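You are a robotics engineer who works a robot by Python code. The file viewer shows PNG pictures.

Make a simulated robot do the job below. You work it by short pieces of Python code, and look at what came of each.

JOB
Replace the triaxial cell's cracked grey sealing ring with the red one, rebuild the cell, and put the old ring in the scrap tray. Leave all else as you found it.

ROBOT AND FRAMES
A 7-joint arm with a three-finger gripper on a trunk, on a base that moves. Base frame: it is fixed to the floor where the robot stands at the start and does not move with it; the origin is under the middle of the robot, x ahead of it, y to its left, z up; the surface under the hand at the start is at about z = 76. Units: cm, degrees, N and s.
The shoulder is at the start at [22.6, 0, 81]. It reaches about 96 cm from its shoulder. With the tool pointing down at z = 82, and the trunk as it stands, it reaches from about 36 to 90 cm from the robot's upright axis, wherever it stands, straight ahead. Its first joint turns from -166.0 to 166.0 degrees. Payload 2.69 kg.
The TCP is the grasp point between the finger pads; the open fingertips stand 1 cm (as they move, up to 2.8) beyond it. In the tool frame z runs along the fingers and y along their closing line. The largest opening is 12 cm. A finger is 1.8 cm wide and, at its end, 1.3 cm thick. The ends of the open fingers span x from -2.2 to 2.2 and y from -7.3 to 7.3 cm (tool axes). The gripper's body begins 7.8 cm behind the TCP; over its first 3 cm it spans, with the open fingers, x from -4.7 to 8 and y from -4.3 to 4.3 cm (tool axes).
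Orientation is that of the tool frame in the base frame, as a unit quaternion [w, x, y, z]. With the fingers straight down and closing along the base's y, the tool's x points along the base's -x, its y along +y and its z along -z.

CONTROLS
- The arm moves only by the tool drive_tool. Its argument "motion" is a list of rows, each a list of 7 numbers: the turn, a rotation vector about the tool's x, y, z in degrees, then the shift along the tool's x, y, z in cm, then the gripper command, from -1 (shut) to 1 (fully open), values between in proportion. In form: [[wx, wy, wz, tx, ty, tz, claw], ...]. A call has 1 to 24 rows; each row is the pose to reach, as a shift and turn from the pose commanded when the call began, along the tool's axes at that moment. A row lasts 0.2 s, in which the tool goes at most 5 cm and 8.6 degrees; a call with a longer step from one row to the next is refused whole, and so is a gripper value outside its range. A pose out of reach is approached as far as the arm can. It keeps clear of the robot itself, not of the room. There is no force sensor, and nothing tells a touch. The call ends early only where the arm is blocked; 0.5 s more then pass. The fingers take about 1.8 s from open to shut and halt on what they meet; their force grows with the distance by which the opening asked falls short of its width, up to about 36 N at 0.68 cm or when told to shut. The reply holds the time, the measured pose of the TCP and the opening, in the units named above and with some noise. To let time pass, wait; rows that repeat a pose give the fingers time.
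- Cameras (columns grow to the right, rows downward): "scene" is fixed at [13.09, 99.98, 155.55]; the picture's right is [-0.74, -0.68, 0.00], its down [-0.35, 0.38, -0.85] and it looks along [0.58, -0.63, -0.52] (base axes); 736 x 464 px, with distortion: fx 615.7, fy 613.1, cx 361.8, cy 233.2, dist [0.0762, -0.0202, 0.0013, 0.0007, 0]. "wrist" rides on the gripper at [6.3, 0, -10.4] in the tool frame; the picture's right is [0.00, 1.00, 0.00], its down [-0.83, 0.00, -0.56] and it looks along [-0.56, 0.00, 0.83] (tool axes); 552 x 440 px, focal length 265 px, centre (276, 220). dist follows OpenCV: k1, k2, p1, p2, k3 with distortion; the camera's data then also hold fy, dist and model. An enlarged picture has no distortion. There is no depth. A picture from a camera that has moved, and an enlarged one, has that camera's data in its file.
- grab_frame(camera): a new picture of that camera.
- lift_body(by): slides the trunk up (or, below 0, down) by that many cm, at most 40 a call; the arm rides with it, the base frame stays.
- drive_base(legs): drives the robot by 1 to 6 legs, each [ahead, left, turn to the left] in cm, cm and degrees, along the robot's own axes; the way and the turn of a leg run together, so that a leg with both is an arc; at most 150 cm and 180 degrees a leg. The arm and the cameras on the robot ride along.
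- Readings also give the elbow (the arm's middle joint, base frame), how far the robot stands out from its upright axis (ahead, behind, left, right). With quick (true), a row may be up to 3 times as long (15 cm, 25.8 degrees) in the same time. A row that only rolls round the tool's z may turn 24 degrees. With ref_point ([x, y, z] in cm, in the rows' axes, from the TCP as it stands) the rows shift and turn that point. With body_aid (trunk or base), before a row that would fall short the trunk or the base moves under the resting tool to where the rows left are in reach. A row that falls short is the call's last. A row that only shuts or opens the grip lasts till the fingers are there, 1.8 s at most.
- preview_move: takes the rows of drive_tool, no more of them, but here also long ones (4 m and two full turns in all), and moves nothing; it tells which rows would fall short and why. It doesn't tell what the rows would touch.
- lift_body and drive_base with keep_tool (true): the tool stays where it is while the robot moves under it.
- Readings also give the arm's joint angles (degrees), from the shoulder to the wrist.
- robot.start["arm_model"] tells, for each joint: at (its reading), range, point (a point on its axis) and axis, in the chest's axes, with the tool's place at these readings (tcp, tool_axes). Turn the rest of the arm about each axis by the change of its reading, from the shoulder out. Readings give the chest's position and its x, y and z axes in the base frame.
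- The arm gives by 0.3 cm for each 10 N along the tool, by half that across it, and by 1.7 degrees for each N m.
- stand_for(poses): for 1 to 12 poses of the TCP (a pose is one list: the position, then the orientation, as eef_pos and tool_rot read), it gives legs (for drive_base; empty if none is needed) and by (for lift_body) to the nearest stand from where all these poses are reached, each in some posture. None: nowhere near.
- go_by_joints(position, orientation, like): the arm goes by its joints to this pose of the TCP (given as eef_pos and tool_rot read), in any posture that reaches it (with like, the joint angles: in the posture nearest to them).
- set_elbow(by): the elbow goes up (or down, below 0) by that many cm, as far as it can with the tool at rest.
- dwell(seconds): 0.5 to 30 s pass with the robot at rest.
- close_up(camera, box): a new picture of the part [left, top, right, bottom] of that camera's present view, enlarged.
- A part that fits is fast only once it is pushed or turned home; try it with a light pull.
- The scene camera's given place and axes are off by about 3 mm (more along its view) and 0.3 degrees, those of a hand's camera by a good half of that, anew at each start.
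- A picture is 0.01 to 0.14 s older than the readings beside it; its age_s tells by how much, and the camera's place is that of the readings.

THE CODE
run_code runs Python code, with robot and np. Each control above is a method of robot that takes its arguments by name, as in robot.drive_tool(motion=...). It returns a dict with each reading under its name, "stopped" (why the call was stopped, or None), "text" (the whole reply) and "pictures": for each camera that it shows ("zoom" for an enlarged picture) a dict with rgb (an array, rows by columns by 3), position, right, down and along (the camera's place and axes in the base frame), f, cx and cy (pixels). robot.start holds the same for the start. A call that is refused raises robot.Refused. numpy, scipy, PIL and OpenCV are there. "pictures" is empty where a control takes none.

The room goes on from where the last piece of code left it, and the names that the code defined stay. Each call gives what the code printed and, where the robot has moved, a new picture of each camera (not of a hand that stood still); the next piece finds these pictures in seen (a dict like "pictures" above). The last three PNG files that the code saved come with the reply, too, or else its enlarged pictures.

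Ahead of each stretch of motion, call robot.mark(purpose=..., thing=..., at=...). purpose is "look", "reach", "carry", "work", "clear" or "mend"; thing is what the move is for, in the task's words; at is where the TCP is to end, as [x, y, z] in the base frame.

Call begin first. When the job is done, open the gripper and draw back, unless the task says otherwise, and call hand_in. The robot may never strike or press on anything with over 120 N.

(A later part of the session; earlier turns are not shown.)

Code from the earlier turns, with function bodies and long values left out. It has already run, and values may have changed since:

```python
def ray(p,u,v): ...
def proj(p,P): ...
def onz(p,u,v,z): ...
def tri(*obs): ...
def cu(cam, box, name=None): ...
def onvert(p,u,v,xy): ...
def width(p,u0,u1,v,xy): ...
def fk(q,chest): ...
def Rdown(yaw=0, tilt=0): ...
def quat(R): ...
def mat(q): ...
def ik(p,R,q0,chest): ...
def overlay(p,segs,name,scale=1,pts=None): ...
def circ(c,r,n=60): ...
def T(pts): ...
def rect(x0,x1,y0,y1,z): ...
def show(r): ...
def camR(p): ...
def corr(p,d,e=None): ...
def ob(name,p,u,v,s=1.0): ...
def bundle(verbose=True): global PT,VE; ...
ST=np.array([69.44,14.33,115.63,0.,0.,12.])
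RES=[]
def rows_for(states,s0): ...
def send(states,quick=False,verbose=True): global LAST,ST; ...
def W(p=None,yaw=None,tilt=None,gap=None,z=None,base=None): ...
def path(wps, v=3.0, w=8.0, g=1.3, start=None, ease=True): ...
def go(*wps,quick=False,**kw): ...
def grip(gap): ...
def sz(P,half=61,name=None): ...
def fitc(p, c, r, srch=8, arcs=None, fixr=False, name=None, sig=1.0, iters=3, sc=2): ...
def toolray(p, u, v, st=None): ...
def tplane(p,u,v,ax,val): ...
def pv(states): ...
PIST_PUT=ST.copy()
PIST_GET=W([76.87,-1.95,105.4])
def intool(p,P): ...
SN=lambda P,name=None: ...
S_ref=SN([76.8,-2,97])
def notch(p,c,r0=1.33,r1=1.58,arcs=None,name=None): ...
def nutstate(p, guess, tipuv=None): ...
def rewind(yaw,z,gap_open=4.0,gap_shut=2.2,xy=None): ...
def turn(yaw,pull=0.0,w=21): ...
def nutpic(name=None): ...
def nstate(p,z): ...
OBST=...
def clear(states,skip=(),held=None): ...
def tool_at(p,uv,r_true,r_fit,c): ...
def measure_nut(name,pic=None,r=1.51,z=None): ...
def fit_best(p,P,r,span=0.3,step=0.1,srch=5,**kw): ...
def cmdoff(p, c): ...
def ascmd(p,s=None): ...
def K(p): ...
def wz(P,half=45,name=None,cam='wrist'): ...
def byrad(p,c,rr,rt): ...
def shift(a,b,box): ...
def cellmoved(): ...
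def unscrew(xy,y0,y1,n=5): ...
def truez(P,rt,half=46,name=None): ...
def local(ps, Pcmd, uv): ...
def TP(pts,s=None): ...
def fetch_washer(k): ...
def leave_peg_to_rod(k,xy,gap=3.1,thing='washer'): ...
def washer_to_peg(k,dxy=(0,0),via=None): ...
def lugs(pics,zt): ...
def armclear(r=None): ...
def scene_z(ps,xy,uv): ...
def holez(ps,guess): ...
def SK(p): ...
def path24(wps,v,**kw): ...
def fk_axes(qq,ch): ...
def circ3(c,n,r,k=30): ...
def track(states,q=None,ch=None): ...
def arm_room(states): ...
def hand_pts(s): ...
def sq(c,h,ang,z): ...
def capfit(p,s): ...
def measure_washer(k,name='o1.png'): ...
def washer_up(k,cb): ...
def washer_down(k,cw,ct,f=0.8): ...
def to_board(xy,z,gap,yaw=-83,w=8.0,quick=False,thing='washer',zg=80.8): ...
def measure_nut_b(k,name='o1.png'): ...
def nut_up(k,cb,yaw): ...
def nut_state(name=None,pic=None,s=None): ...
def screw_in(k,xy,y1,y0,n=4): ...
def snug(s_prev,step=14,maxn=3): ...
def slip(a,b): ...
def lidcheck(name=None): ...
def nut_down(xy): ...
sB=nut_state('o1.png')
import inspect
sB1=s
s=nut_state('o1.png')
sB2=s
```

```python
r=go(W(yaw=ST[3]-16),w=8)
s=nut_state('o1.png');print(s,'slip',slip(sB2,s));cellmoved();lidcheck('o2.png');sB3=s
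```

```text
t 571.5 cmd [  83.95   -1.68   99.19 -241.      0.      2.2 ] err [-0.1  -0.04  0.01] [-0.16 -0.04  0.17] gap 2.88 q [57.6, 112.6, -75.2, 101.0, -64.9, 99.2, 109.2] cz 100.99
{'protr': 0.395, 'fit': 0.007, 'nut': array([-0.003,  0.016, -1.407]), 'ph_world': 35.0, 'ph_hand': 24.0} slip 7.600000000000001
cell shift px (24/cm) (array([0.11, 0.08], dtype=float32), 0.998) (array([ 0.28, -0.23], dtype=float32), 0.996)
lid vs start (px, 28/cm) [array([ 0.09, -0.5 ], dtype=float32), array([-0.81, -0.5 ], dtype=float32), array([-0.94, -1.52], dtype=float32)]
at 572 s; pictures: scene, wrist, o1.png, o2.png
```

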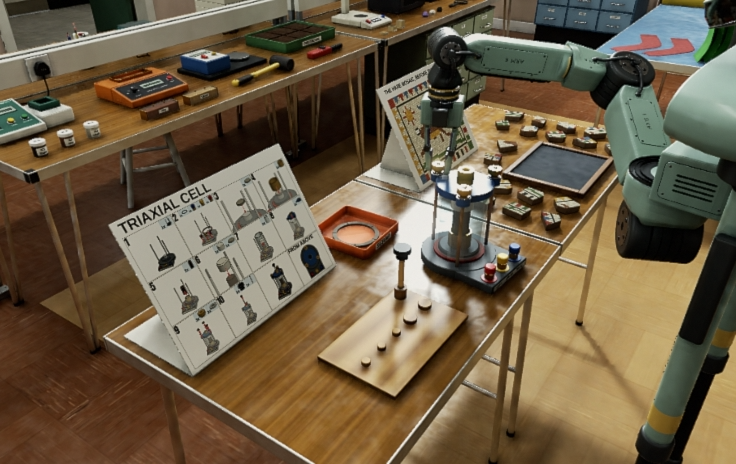

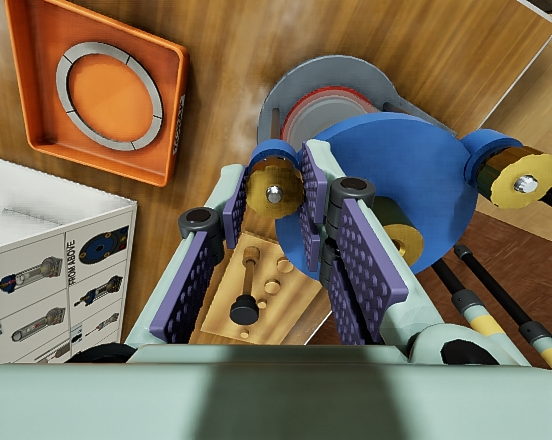

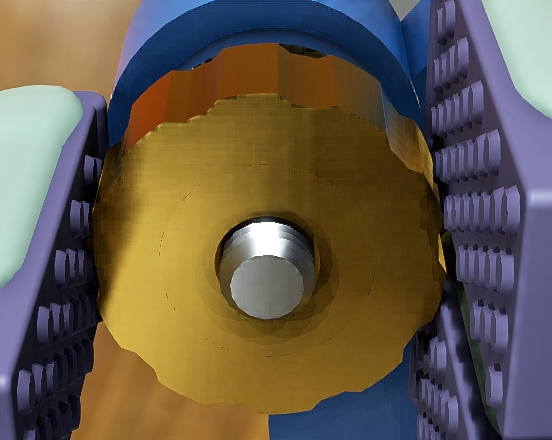

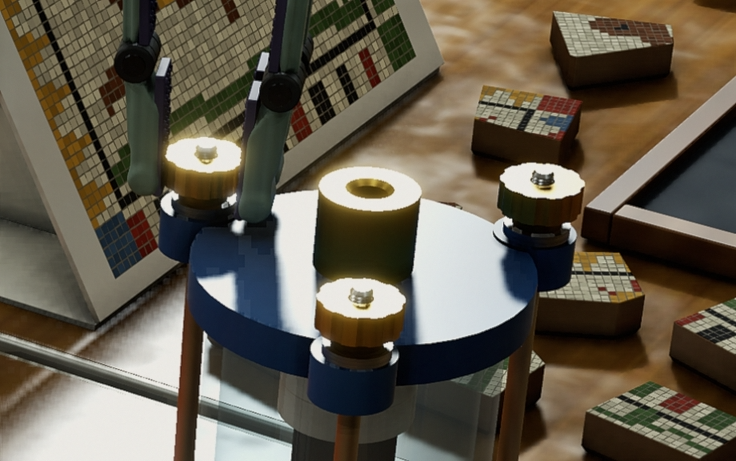

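```python
s1=W(gap=4.2)
w1=W(z=102.3,yaw=-228,base=s1);w2=W([81.5,-3.2,103.0],yaw=-208,base=s1);w3=W([75.6,-6.9,103.0],yaw=-175,base=s1);w4=W([73.66,-8.13,102.0],yaw=-160,base=s1);w5=W([73.66,-8.13,99.19],yaw=-150,base=s1)
P=[s1]+path([w1,w2,w3,w4,w5],v=1.6,w=8,start=s1)
print(len(P));print(np.array(P).round(2))
print(clear(P[1:],skip=()),arm_room(P))
print([clear([s]) for s in P])
```

```text
15
[[  83.95   -1.68   99.19 -241.      0.      4.2 ]
 [  83.95   -1.68  100.05 -238.5     0.      4.2 ]
 [  83.95   -1.68  101.53 -233.22    0.      4.2 ]
 [  83.9    -1.71  102.42 -226.06    0.      4.2 ]
 [  83.06   -2.23  102.81 -218.06    0.      4.2 ]
 [  81.78   -3.03  102.99 -209.85    0.      4.2 ]
 [  80.56   -3.79  103.   -202.09    0.      4.2 ]
 [  79.16   -4.66  103.   -194.54    0.      4.2 ]
 [  77.7    -5.58  103.   -187.05    0.      4.2 ]
 [  76.31   -6.45  103.   -179.47    0.      4.2 ]
 [  75.05   -7.25  102.93 -171.55    0.      4.2 ]
 [  73.85   -8.01  102.35 -163.25    0.      4.2 ]
 [  73.66   -8.13  101.38 -156.47    0.      4.2 ]
 [  73.66   -8.13  100.01 -151.95    0.      4.2 ]
 [  73.66   -8.13   99.19 -150.      0.      4.2 ]]
{'rodB': 1.65, 'rodC': 1.7, 'lid': 0.75, 'bush': 1.05, 'lugB': 1.14, 'lugC': 0.55, 'nutC': 0.55, 'nutB': 0.56} ({}, array([ 71.,  96., -58., 119., -68., 114.,  24.]))
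[{'rodB': 1.65, 'lid': 0.75, 'bush': 1.09, 'lugB': 0.55, 'nutB': 0.56}, {'rodB': 1.65, 'lid': 1.61, 'bush': 1.06, 'lugB': 1.14, 'nutB': 0.56}, {'rodB': 1.71, 'lid': 3.09, 'bush': 1.05, 'lugB': 2.55, 'nutB': 1.01}, {'rodB': 2.17, 'lid': 3.98, 'bush': 1.5, 'lugB': 3.43, 'nutB': 1.81}, {'rodB': 1.88, 'bush': 1.65, 'lugB': 3.77, 'nutB': 2.12}, {'rodB': 1.9, 'bush': 1.72, 'lugB': 3.95, 'nutB': 2.3}, {'rodB': 2.15, 'bush': 1.95, 'lugB': 3.96, 'nutC': 3.4, 'nutB': 2.31}, {'rodB': 3.2, 'rodC': 2.97, 'bush': 1.56, 'nutC': 2.53, 'nutB': 2.75}, {'rodC': 2.24, 'bush': 1.56, 'lugC': 3.96, 'nutC': 2.31}, {'rodC': 1.93, 'bush': 1.56, 'lugC': 3.96, 'nutC': 2.31}, {'rodC': 2.09, 'bush': 1.54, 'lugC': 3.89, 'nutC': 2.24}, {'rodC': 2.05, 'lid': 3.91, 'bush': 2.36, 'lugC': 3.34, 'nutC': 1.73}, {'rodC': 1.72, 'lid': 2.94, 'bush': 2.77, 'lugC': 2.4, 'nutC': 0.89}, {'rodC': 1.7, 'lid': 1.57, 'bush': 3.03, 'lugC': 1.11, 'nutC': 0.55}, {'rodC': 1.7, 'lid': 0.75, 'bush': 3.15, 'lugC': 0.55, 'nutC': 0.55}]
at 572 s; pictures: none, as the robot has not moved
```

```python
robot.mark(purpose='reach',thing='second tie-rod nut (to snug it)',at=[73.66,-8.13,99.19])
r=send(P+[W(gap=2.2,base=P[-1])])
sC0=nut_state('o1.png');print(sC0);cellmoved();lidcheck('o2.png');print(r['text'])
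```

```text
t 576.5 cmd [  73.66   -8.13   99.19 -150.      0.      2.2 ] err [-0.08 -0.04  0.18] [-0.08 -0.14  0.02] gap 2.88 q [76.4, 106.9, -63.8, 118.4, -62.2, 103.5, 19.2] cz 100.92
{'protr': 0.396, 'fit': 0.01, 'nut': array([-0.002,  0.017, -1.489]), 'ph_world': 15.5, 'ph_hand': 21.5}
cell shift px (24/cm) (array([0.1, 0.1], dtype=float32), 0.998) (array([ 0.27, -0.21], dtype=float32), 0.996)
lid vs start (px, 28/cm) [array([ 0.1 , -0.49], dtype=float32), array([-0.81, -0.51], dtype=float32), array([-1.01, -1.51], dtype=float32)]
time_s: 576.5
eef_pos: [73.58, -8.17, 99.37]
tool_rot: [0.001, 0.966, 0.259, 0.001]
finger_gap: 2.88
joint angles: [76.4, 106.9, -63.8, 118.4, -62.2, 103.5, 19.2]
elbow: [48.69, -32.43, 112.89]
joints allow a turn about the tool's z of: [40.0, -190.0]
trunk travel left (down, up): [-58.6, 2.7]
robot x, y, heading: [15.13, 0.2, -0.1]
stands out: [66.8, 30.6, 30.6, 39.5]
chest position: [27.65, 0.07, 100.92]
chest axes: [[1.0, -0.0001, -0.0002], [0.0001, 1.0, 0.0002], [0.0002, -0.0002, 1.0]]
at 577 s; pictures: scene, wrist, o1.png, o2.png
```

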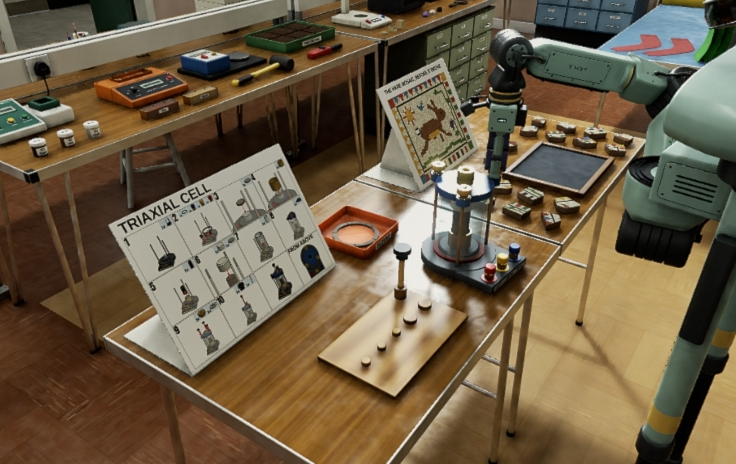

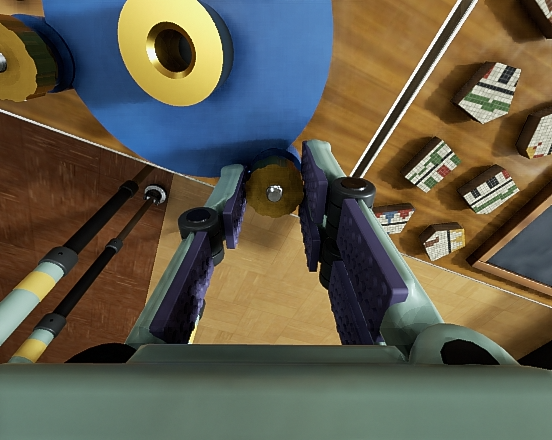

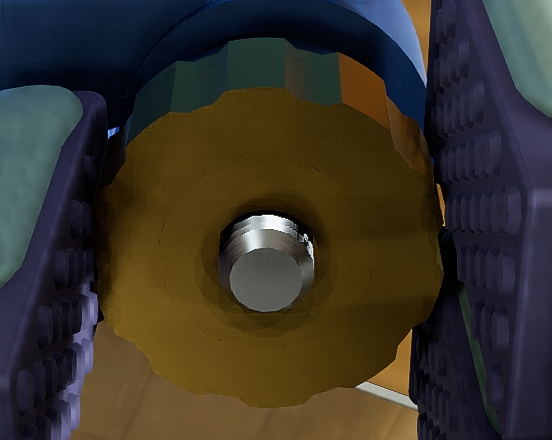

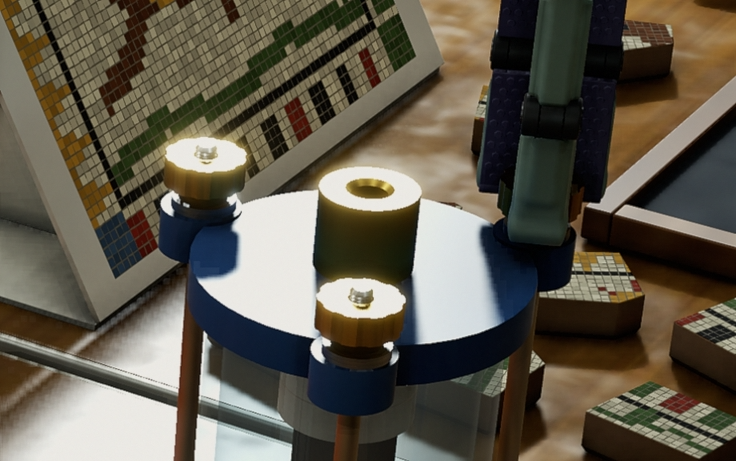

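```python
print(pv(path([W(yaw=-210)],w=7)))
robot.mark(purpose='work',thing='second tie-rod nut (snug it)',at=[73.66,-8.13,99.19])
r=go(W(yaw=ST[3]-30),w=7)
s=nut_state('o1.png');print(s,'slip',slip(sC0,s));cellmoved();lidcheck('o2.png');sC1=s;print(r['text'])
```

```text
every row is in reach
t 578.1 cmd [  73.66   -8.13   99.19 -180.      0.      2.2 ] err [-0.08 -0.01  0.14] [ 0.11 -0.11  0.46] gap 2.88 q [79.1, 112.3, -66.6, 118.4, -59.1, 98.2, 45.8] cz 100.96
{'protr': 0.398, 'fit': 0.01, 'nut': array([ 0.013, -0.035, -1.452]), 'ph_world': 35.3, 'ph_hand': 35.3} slip 13.799999999999997
cell shift px (24/cm) (array([0.1 , 0.09], dtype=float32), 0.998) (array([ 0.28, -0.22], dtype=float32), 0.996)
lid vs start (px, 28/cm) [array([ 0.16, -0.54], dtype=float32), array([-0.78, -0.45], dtype=float32), array([-0.77, -1.52], dtype=float32)]
time_s: 578.1
eef_pos: [73.58, -8.14, 99.33]
tool_rot: [-0.001, 1.0, 0.004, 0.001]
finger_gap: 2.88
joint angles: [79.1, 112.3, -66.6, 118.4, -59.1, 98.2, 45.8]
elbow: [47.16, -31.61, 116.09]
joints allow a turn about the tool's z of: [10.0, -220.0]
trunk travel left (down, up): [-58.6, 2.7]
robot x, y, heading: [15.13, 0.2, -0.1]
stands out: [67.4, 30.6, 30.6, 39.2]
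chest position: [27.67, 0.18, 100.96]
chest axes: [[1.0, 0.0001, -0.0004], [-0.0001, 1.0, -0.0001], [0.0004, 0.0001, 1.0]]
at 578 s; pictures: scene, wrist, o1.png, o2.png
```

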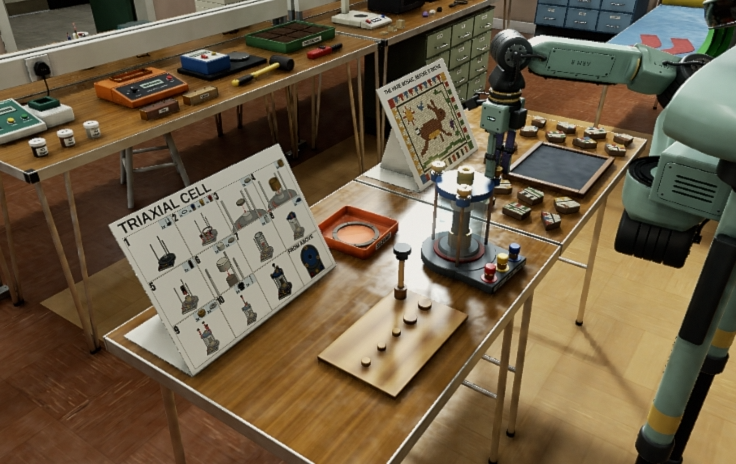

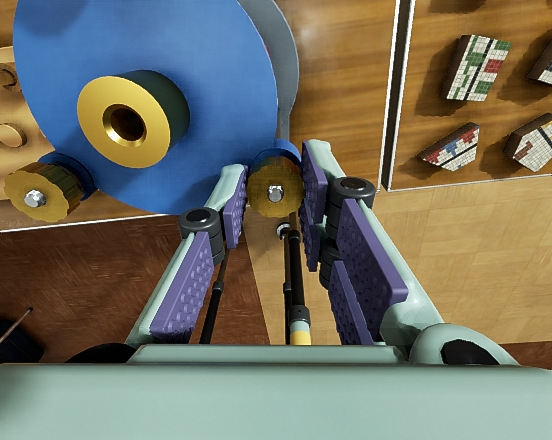

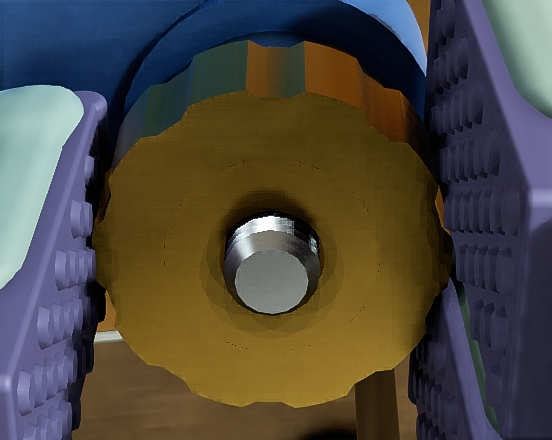

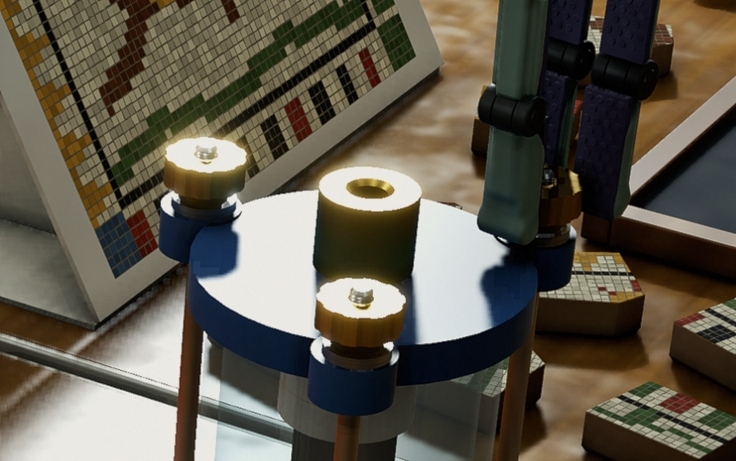

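```python
r=go(W(yaw=ST[3]-22),w=7)
s=nut_state('o1.png');print(s,'slip',slip(sC1,s));cellmoved();lidcheck('o2.png');sC2=s;print(r['text'])
```

```text
t 579.3 cmd [  73.66   -8.13   99.19 -202.      0.      2.2 ] err [ 0.05 -0.07  0.08] [-0.02 -0.11  0.8 ] gap 2.83 q [79.7, 113.7, -67.1, 118.1, -58.2, 97.0, 66.5] cz 100.78
{'protr': 0.398, 'fit': 0.01, 'nut': array([-0.061,  0.051, -1.45 ]), 'ph_world': 30.7, 'ph_hand': 16.7} slip 17.400000000000002
cell shift px (24/cm) (array([0.11, 0.11], dtype=float32), 0.998) (array([ 0.28, -0.21], dtype=float32), 0.996)
lid vs start (px, 28/cm) [array([ 0.29, -0.53], dtype=float32), array([-0.77, -0.46], dtype=float32), array([-0.8 , -1.56], dtype=float32)]
time_s: 579.3
eef_pos: [73.71, -8.2, 99.27]
tool_rot: [0.0, 0.983, -0.184, 0.001]
finger_gap: 2.83
joint angles: [79.7, 113.7, -67.1, 118.1, -58.2, 97.0, 66.5]
elbow: [46.45, -31.24, 116.68]
joints allow a turn about the tool's z of: [0.0, -240.0]
trunk travel left (down, up): [-58.6, 2.7]
robot x, y, heading: [15.13, 0.2, -0.1]
stands out: [67.3, 30.6, 30.6, 39.0]
chest position: [27.53, 0.02, 100.78]
chest axes: [[1.0, -0.0001, -0.0005], [0.0001, 1.0, 0.0001], [0.0005, -0.0001, 1.0]]
at 579 s; pictures: scene, wrist, o1.png, o2.png
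```

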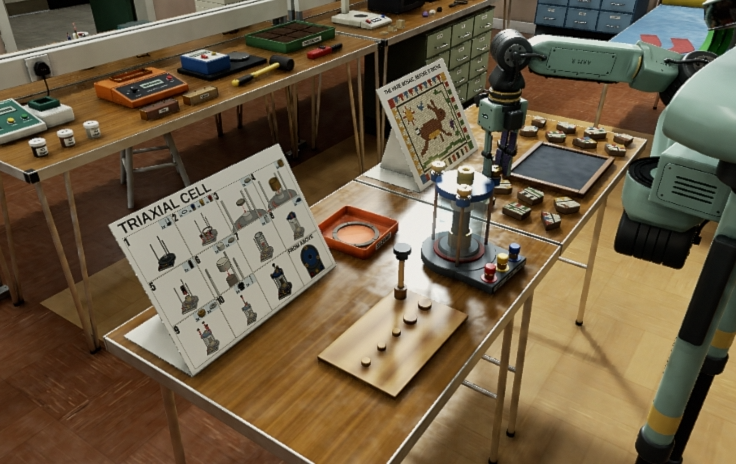

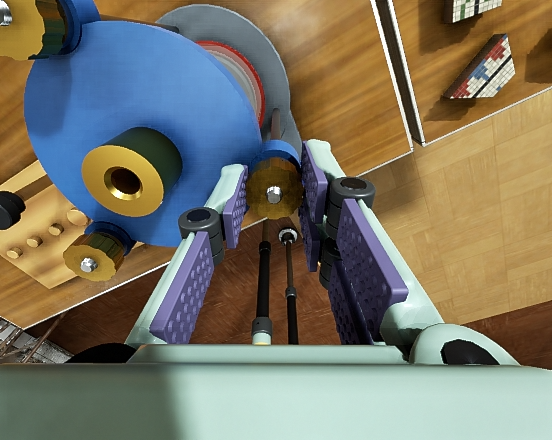

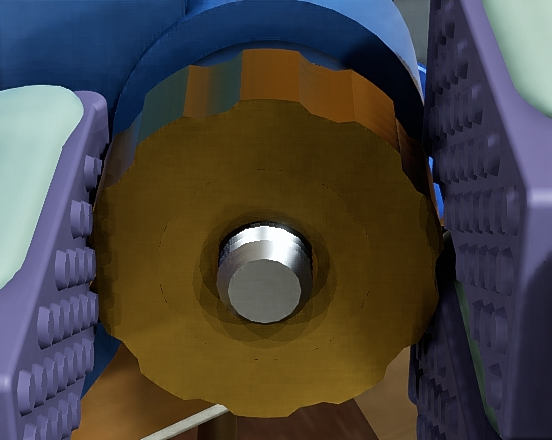

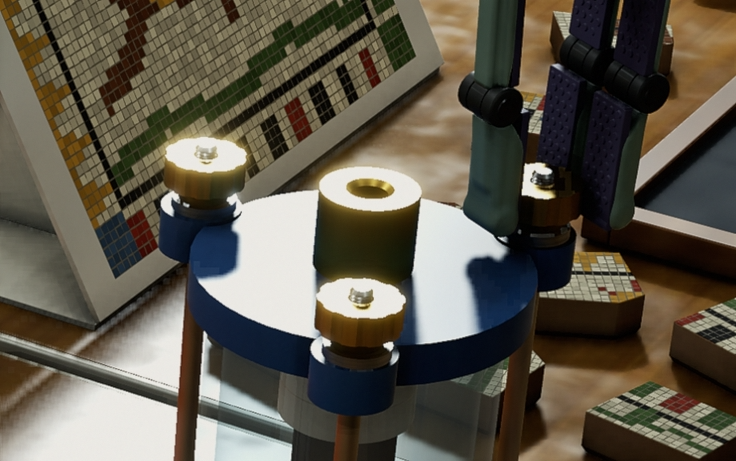

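```python
s1=W(gap=4.2)
w1=W(z=102.3,yaw=-189,base=s1);w2=W([73.55,-5.5,103.0],yaw=-168,base=s1);w3=W([73.25,1.8,103.0],yaw=-135,base=s1);w4=W([73.17,3.97,102.0],yaw=-120,base=s1);w5=W([73.17,3.97,99.19],yaw=-110,base=s1)
P=[s1]+path([w1,w2,w3,w4,w5],v=1.6,w=8,start=s1)
cl=clear(P[1:]);ar=arm_room(P);print(len(P),cl,ar,pv(P))
assert min(cl.values())>.45 and not ar[0]
robot.mark(purpose='reach',thing='first tie-rod nut (to snug it)',at=[73.17,3.97,99.19])
r=send(P+[W(gap=2.2,base=P[-1])])
sA0=nut_state('o1.png');print(sA0);cellmoved();lidcheck('o2.png');print(r['text'])
```

```text
16 {'rodA': 1.63, 'rodC': 1.63, 'lid': 0.75, 'bush': 1.07, 'lugA': 0.56, 'lugC': 1.1, 'nutA': 0.55, 'nutC': 0.55} ({}, array([ 56., 103., -61., 120., -63., 107.,   1.])) every row is in reach
t 584.5 cmd [  73.17    3.97   99.19 -110.      0.      2.2 ] err [0.05 0.04 0.17] [0.03 0.16 0.21] gap 2.86 q [58.5, 106.6, -62.8, 120.3, -61.2, 103.5, -0.8] cz 100.98
{'protr': 0.394, 'fit': 0.01, 'nut': array([ 0.005,  0.02 , -1.47 ]), 'ph_world': 21.9, 'ph_hand': 23.9}
cell shift px (24/cm) (array([0.09, 0.13], dtype=float32), 0.999) (array([ 0.28, -0.25], dtype=float32), 0.996)
lid vs start (px, 28/cm) [array([ 0.21, -0.57], dtype=float32), array([-0.77, -0.46], dtype=float32), array([-0.81, -1.55], dtype=float32)]
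time_s: 584.5
eef_pos: [73.22, 4.01, 99.36]
tool_rot: [-0.001, 0.818, 0.575, -0.001]
finger_gap: 2.86
joint angles: [58.5, 106.6, -62.8, 120.3, -61.2, 103.5, -0.8]
elbow: [58.08, -27.25, 112.93]
joints allow a turn about the tool's z of: [180.0, -170.0]
trunk travel left (down, up): [-58.6, 2.7]
robot x, y, heading: [15.13, 0.2, -0.1]
stands out: [63.0, 30.6, 30.6, 33.7]
chest position: [27.56, -0.0, 100.98]
chest axes: [[1.0, 0.0001, -0.0002], [-0.0001, 1.0, -0.0001], [0.0002, 0.0001, 1.0]]
at 585 s; pictures: scene, wrist, o1.png, o2.png
```

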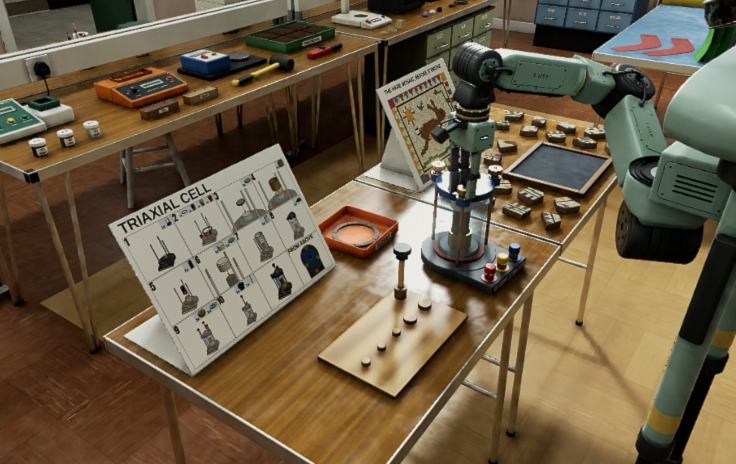

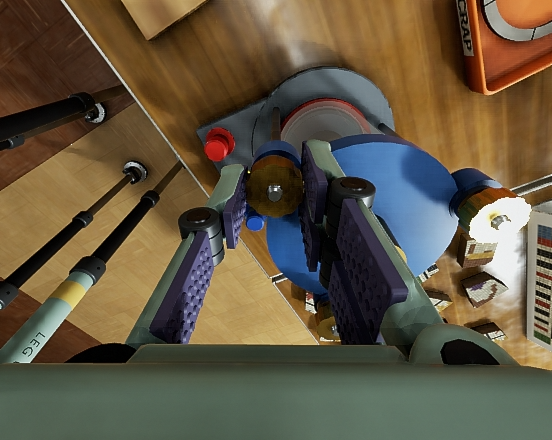

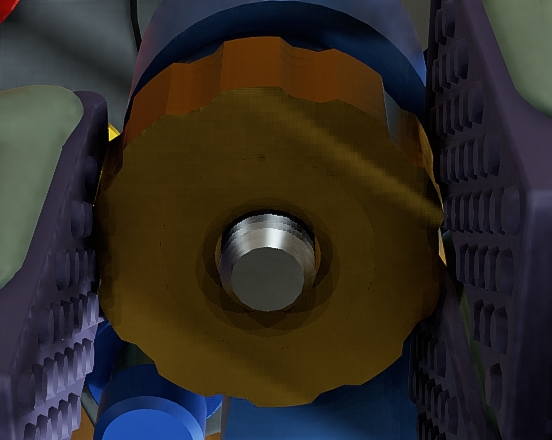

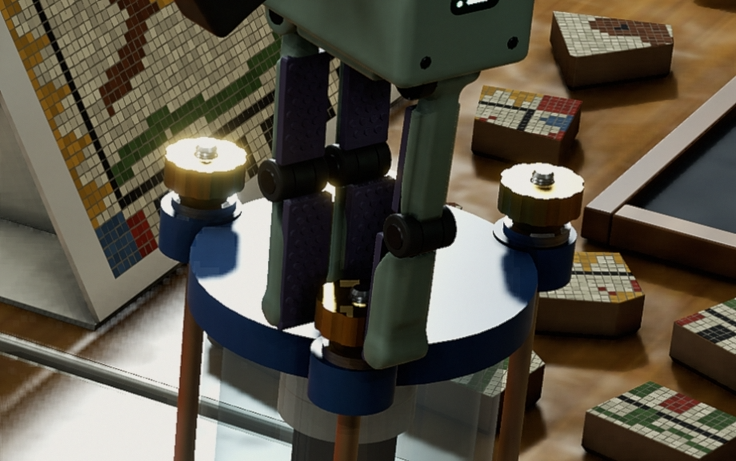

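```python
robot.mark(purpose='work',thing='first tie-rod nut (snug it)',at=[73.17,3.97,99.19])
r=go(W(yaw=ST[3]-30),w=7)
s=nut_state('o1.png');print(s,'slip',slip(sA0,s));cellmoved();lidcheck('o2.png');sA1=s
```

```text
t 586.0 cmd [  73.17    3.97   99.19 -140.      0.      2.2 ] err [0.05 0.09 0.15] [ 0.04 -0.11  0.6 ] gap 2.86 q [61.4, 112.2, -65.4, 120.3, -58.2, 97.9, 25.6] cz 100.98
{'protr': 0.399, 'fit': 0.01, 'nut': array([ 0.03 , -0.027, -1.448]), 'ph_world': 4.4, 'ph_hand': 0.4} slip 12.5
cell shift px (24/cm) (array([0.07, 0.13], dtype=float32), 0.999) (array([ 0.3, -0.2], dtype=float32), 0.997)
lid vs start (px, 28/cm) [array([ 0.2 , -0.51], dtype=float32), array([-0.76, -0.46], dtype=float32), array([-0.9, -1.5], dtype=float32)]
at 586 s; pictures: scene, wrist, o1.png, o2.png
```

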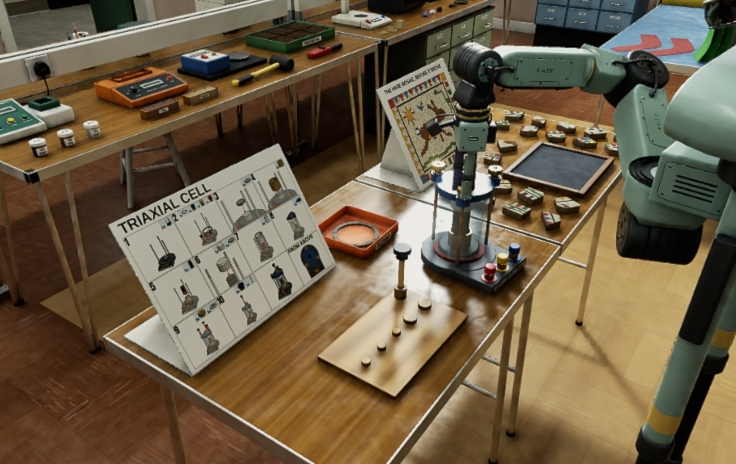

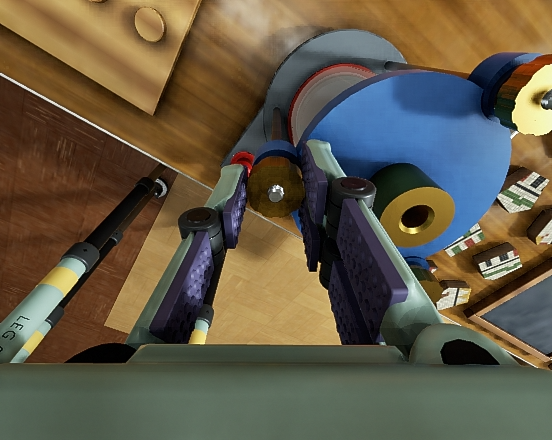

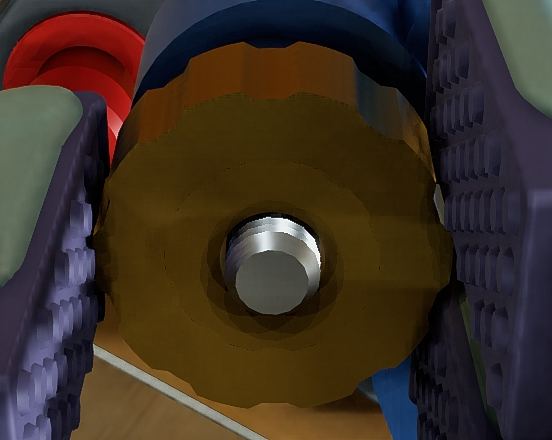

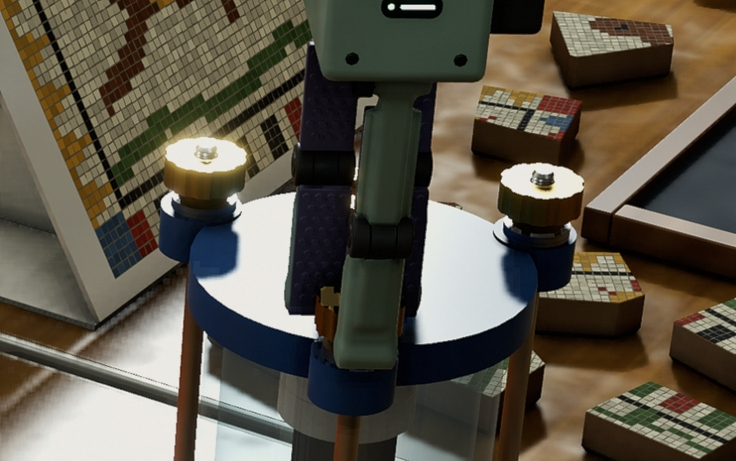

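```python
r=go(W(yaw=ST[3]-22),w=7)
s=nut_state('o1.png');print(s,'slip',slip(sA1,s));cellmoved();zl=lidcheck('o2.png');sA2=s;print(r['text'])
from PIL import Image
Image.fromarray(S_ref['rgb']).save('o3.png')
```

```text
t 587.2 cmd [  73.17    3.97   99.19 -162.      0.      2.2 ] err [0.01 0.03 0.11] [-0.06 -0.36  1.23] gap 2.84 q [62.2, 114.0, -66.3, 120.5, -57.6, 96.2, 46.2] cz 101.08
{'protr': 0.395, 'fit': 0.01, 'nut': array([-0.068,  0.002, -1.449]), 'ph_world': 35.1, 'ph_hand': 17.1} slip 16.700000000000003
cell shift px (24/cm) (array([0.09, 0.14], dtype=float32), 0.999) (array([ 0.31, -0.19], dtype=float32), 0.997)
lid vs start (px, 28/cm) [array([ 0.2 , -0.51], dtype=float32), array([-0.76, -0.43], dtype=float32), array([-1.04, -1.52], dtype=float32)]
time_s: 587.2
eef_pos: [73.18, 4.0, 99.3]
tool_rot: [0.001, 0.986, 0.167, 0.003]
finger_gap: 2.84
joint angles: [62.2, 114.0, -66.3, 120.5, -57.6, 96.2, 46.2]
elbow: [55.86, -27.14, 117.11]
joints allow a turn about the tool's z of: [130.0, -230.0]
trunk travel left (down, up): [-58.6, 2.7]
robot x, y, heading: [15.13, 0.2, -0.1]
stands out: [66.8, 30.6, 30.6, 33.9]
chest position: [27.79, 0.06, 101.08]
chest axes: [[1.0, 0.0, -0.0005], [0.0, 1.0, -0.0001], [0.0005, 0.0001, 1.0]]
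at 587 s; pictures: scene, wrist, o1.png, o2.png, o3.png
```

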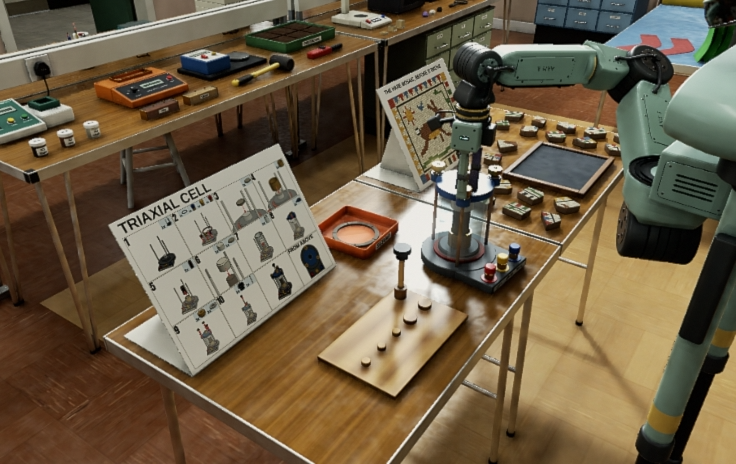

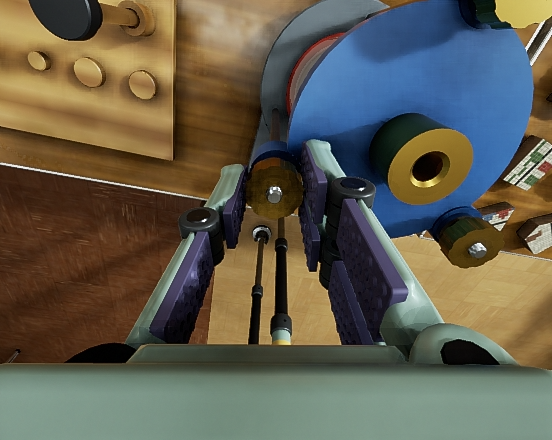

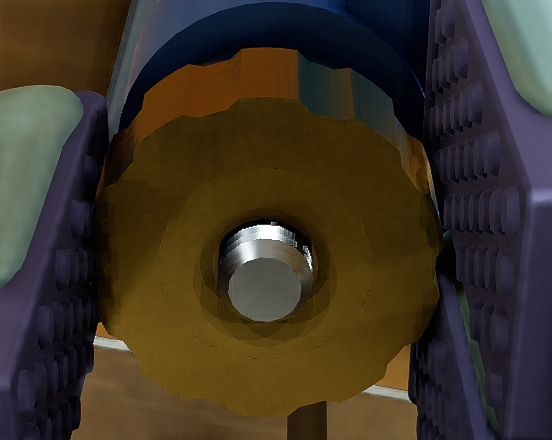

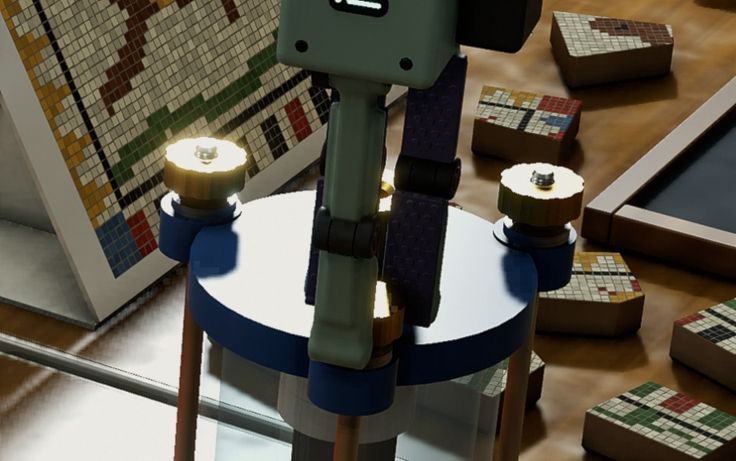

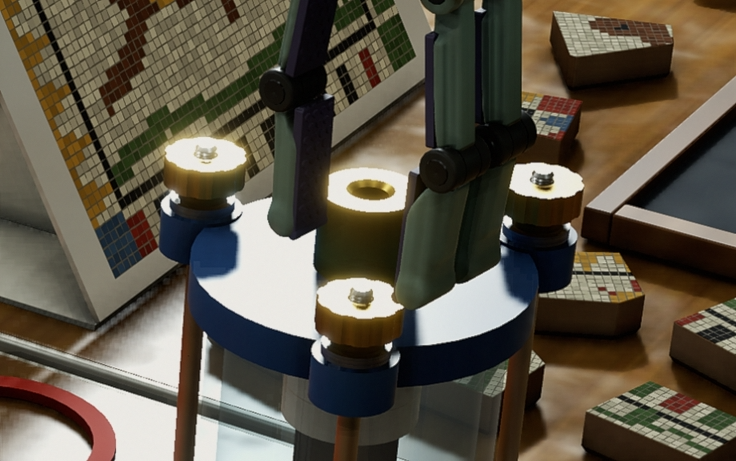

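```python
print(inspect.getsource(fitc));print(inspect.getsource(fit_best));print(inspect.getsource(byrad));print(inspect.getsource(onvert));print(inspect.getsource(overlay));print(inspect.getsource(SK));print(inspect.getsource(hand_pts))
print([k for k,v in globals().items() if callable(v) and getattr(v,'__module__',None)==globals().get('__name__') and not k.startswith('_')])
zs=sz([76.55,19.145,83.5],61,'o1.png')
zw=wz([76.55,19.145,86],70,'o2.png')
```

```text
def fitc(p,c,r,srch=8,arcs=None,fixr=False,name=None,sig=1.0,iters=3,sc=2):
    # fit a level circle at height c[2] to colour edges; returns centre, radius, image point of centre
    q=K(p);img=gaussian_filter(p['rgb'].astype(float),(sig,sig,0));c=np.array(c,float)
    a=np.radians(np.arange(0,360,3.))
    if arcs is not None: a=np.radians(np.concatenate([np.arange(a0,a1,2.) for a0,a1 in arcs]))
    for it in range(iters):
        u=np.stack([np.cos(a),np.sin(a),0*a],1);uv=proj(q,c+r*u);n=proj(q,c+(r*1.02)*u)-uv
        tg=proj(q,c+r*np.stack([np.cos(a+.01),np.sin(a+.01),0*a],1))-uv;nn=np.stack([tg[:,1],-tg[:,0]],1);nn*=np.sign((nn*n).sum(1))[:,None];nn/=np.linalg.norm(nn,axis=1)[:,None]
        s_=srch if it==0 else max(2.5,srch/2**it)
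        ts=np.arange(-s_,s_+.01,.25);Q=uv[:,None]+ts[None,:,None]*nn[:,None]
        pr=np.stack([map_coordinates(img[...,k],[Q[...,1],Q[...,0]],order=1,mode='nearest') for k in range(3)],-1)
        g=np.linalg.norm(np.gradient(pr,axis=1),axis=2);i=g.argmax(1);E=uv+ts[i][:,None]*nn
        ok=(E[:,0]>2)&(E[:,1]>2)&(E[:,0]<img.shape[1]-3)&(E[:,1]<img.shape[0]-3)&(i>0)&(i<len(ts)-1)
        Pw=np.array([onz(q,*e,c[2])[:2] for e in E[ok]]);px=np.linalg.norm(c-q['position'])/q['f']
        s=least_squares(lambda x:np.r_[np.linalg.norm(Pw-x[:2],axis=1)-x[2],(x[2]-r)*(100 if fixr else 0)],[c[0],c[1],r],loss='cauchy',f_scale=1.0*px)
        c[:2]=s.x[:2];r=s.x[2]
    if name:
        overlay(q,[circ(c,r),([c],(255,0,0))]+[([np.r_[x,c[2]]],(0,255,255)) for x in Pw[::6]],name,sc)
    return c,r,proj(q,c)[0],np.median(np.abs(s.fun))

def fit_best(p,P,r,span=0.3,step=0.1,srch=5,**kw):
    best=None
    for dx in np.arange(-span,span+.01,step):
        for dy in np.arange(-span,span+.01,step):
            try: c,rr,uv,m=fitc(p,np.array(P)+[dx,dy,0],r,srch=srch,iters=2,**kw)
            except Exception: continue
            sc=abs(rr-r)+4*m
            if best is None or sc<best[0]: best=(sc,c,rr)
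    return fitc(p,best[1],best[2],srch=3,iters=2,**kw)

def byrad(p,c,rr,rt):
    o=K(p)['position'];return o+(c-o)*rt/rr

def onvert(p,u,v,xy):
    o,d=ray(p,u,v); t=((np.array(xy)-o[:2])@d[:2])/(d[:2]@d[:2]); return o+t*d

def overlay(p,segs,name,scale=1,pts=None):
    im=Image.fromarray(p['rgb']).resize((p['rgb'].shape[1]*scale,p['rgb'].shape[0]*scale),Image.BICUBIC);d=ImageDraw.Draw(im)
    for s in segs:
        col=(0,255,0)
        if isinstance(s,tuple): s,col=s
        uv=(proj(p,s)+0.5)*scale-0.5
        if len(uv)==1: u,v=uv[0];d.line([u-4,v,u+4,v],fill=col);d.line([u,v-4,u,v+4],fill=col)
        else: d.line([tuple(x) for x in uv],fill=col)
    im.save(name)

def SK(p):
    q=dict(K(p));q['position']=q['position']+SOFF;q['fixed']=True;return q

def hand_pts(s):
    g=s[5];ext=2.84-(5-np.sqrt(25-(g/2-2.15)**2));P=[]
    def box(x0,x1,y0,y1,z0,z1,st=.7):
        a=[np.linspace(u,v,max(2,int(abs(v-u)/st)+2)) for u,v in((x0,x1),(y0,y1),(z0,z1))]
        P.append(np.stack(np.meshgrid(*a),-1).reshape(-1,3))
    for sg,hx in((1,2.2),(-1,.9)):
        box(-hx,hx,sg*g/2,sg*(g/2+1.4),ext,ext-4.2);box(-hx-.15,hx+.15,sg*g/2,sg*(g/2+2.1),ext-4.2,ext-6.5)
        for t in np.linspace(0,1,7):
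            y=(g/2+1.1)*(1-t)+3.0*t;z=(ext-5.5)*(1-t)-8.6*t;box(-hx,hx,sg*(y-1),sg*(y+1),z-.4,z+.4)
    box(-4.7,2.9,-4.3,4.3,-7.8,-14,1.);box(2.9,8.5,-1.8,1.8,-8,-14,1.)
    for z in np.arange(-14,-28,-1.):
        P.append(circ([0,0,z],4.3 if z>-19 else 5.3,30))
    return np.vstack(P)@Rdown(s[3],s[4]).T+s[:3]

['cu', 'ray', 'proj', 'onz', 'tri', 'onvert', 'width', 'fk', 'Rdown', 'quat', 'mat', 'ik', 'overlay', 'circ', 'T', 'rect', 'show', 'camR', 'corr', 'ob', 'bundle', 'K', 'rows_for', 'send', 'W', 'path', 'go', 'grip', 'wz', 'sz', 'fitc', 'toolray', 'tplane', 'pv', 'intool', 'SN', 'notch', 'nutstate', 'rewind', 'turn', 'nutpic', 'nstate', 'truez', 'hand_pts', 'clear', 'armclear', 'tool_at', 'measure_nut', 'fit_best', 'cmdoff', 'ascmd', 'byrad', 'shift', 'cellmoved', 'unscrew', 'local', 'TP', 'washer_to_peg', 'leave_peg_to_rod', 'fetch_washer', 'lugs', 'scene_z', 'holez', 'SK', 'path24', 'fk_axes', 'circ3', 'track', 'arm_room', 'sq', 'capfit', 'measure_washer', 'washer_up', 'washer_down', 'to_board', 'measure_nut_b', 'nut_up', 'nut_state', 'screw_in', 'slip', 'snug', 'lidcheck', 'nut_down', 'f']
at 587 s; pictures: o1.png, o2.png
```

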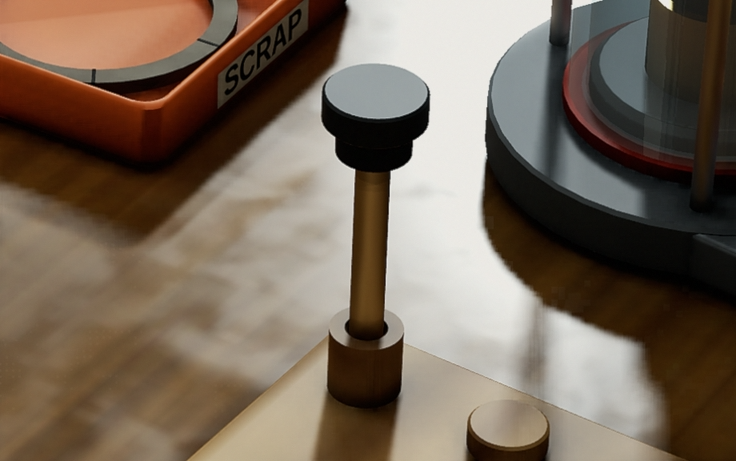

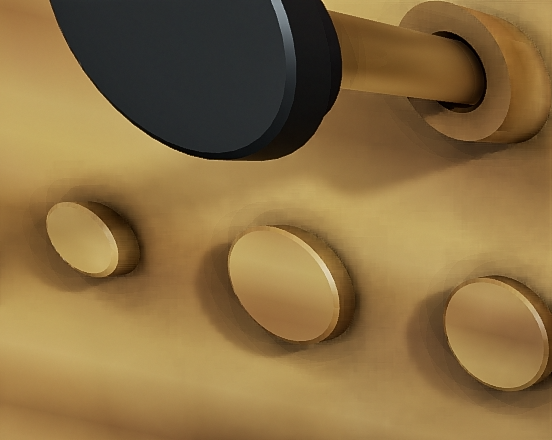

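```python
q=SK(zs)
c1,r1,uv1,m=fit_best(q,[76.55,19.145,89.2],1.72,span=.4,step=.2,srch=6);print('scene knob top',c1,r1,m)
c2,r2,uv2,m=fit_best(zw,[76.55,19.145,89.2],1.72,span=.4,step=.2,srch=8);print('wrist knob top',c2,r2,m)
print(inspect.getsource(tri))
def tri2(a,ua,b,ub):
    o1,d1=ray(a,*ua);o2,d2=ray(b,*ub);A=np.stack([d1,-d2],1);t=np.linalg.lstsq(A,o2-o1,rcond=None)[0];p1=o1+t[0]*d1;p2=o2+t[1]*d2;return (p1+p2)/2,np.linalg.norm(p1-p2)
print('tri',tri2(q,uv1,zw,uv2))
c3,r3,uv3,m=fit_best(q,[76.55,19.145,79.5],1.27,span=.4,step=.2,srch=6);print('scene socket',c3,r3,m)
c4,r4,uv4,m=fit_best(zw,[76.55,19.145,79.5],1.27,span=.4,step=.2,srch=8);print('wrist socket',c4,r4,m)
print('tri',tri2(q,uv3,zw,uv4))
overlay(q,[circ(c1,r1),circ(c3,r3)],'o1.png',2);overlay(zw,[circ(c2,r2),circ(c4,r4)],'o2.png',2)
sp=seen['scene']
for uv in [(193,377),(335,265)]: print('card foot',onz(SK(sp),*uv,75.95))
print(PIST_PUT,PIST_GET)
for i in range(10): print(RES[i][0].round(2),RES[i][1].round(2),RES[i][3])
```

```text
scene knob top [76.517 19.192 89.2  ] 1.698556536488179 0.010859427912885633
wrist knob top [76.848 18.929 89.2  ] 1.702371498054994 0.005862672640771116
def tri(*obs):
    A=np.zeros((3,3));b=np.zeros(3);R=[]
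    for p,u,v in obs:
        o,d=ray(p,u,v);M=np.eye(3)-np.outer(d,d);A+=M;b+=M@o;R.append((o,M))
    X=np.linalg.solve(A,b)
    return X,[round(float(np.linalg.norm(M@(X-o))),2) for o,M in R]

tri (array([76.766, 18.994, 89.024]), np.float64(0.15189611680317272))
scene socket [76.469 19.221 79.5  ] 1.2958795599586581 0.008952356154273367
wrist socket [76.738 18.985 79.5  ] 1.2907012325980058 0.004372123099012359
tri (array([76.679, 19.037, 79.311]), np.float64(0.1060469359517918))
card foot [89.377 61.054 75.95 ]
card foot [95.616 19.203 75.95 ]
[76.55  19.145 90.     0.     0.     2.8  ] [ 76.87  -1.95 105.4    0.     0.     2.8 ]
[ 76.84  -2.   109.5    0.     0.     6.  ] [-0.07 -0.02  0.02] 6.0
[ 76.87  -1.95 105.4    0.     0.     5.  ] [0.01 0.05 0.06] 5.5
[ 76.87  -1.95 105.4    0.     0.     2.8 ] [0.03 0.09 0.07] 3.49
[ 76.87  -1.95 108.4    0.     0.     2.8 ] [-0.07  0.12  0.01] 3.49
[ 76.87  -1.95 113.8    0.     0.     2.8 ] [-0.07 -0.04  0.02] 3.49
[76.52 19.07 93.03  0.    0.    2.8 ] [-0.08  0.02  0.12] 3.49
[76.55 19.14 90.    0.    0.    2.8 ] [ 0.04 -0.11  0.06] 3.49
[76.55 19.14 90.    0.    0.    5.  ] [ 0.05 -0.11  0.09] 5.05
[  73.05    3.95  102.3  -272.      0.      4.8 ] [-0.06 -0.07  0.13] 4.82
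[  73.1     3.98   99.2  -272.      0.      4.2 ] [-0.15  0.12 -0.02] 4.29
at 587 s; pictures: o1.png, o2.png
```

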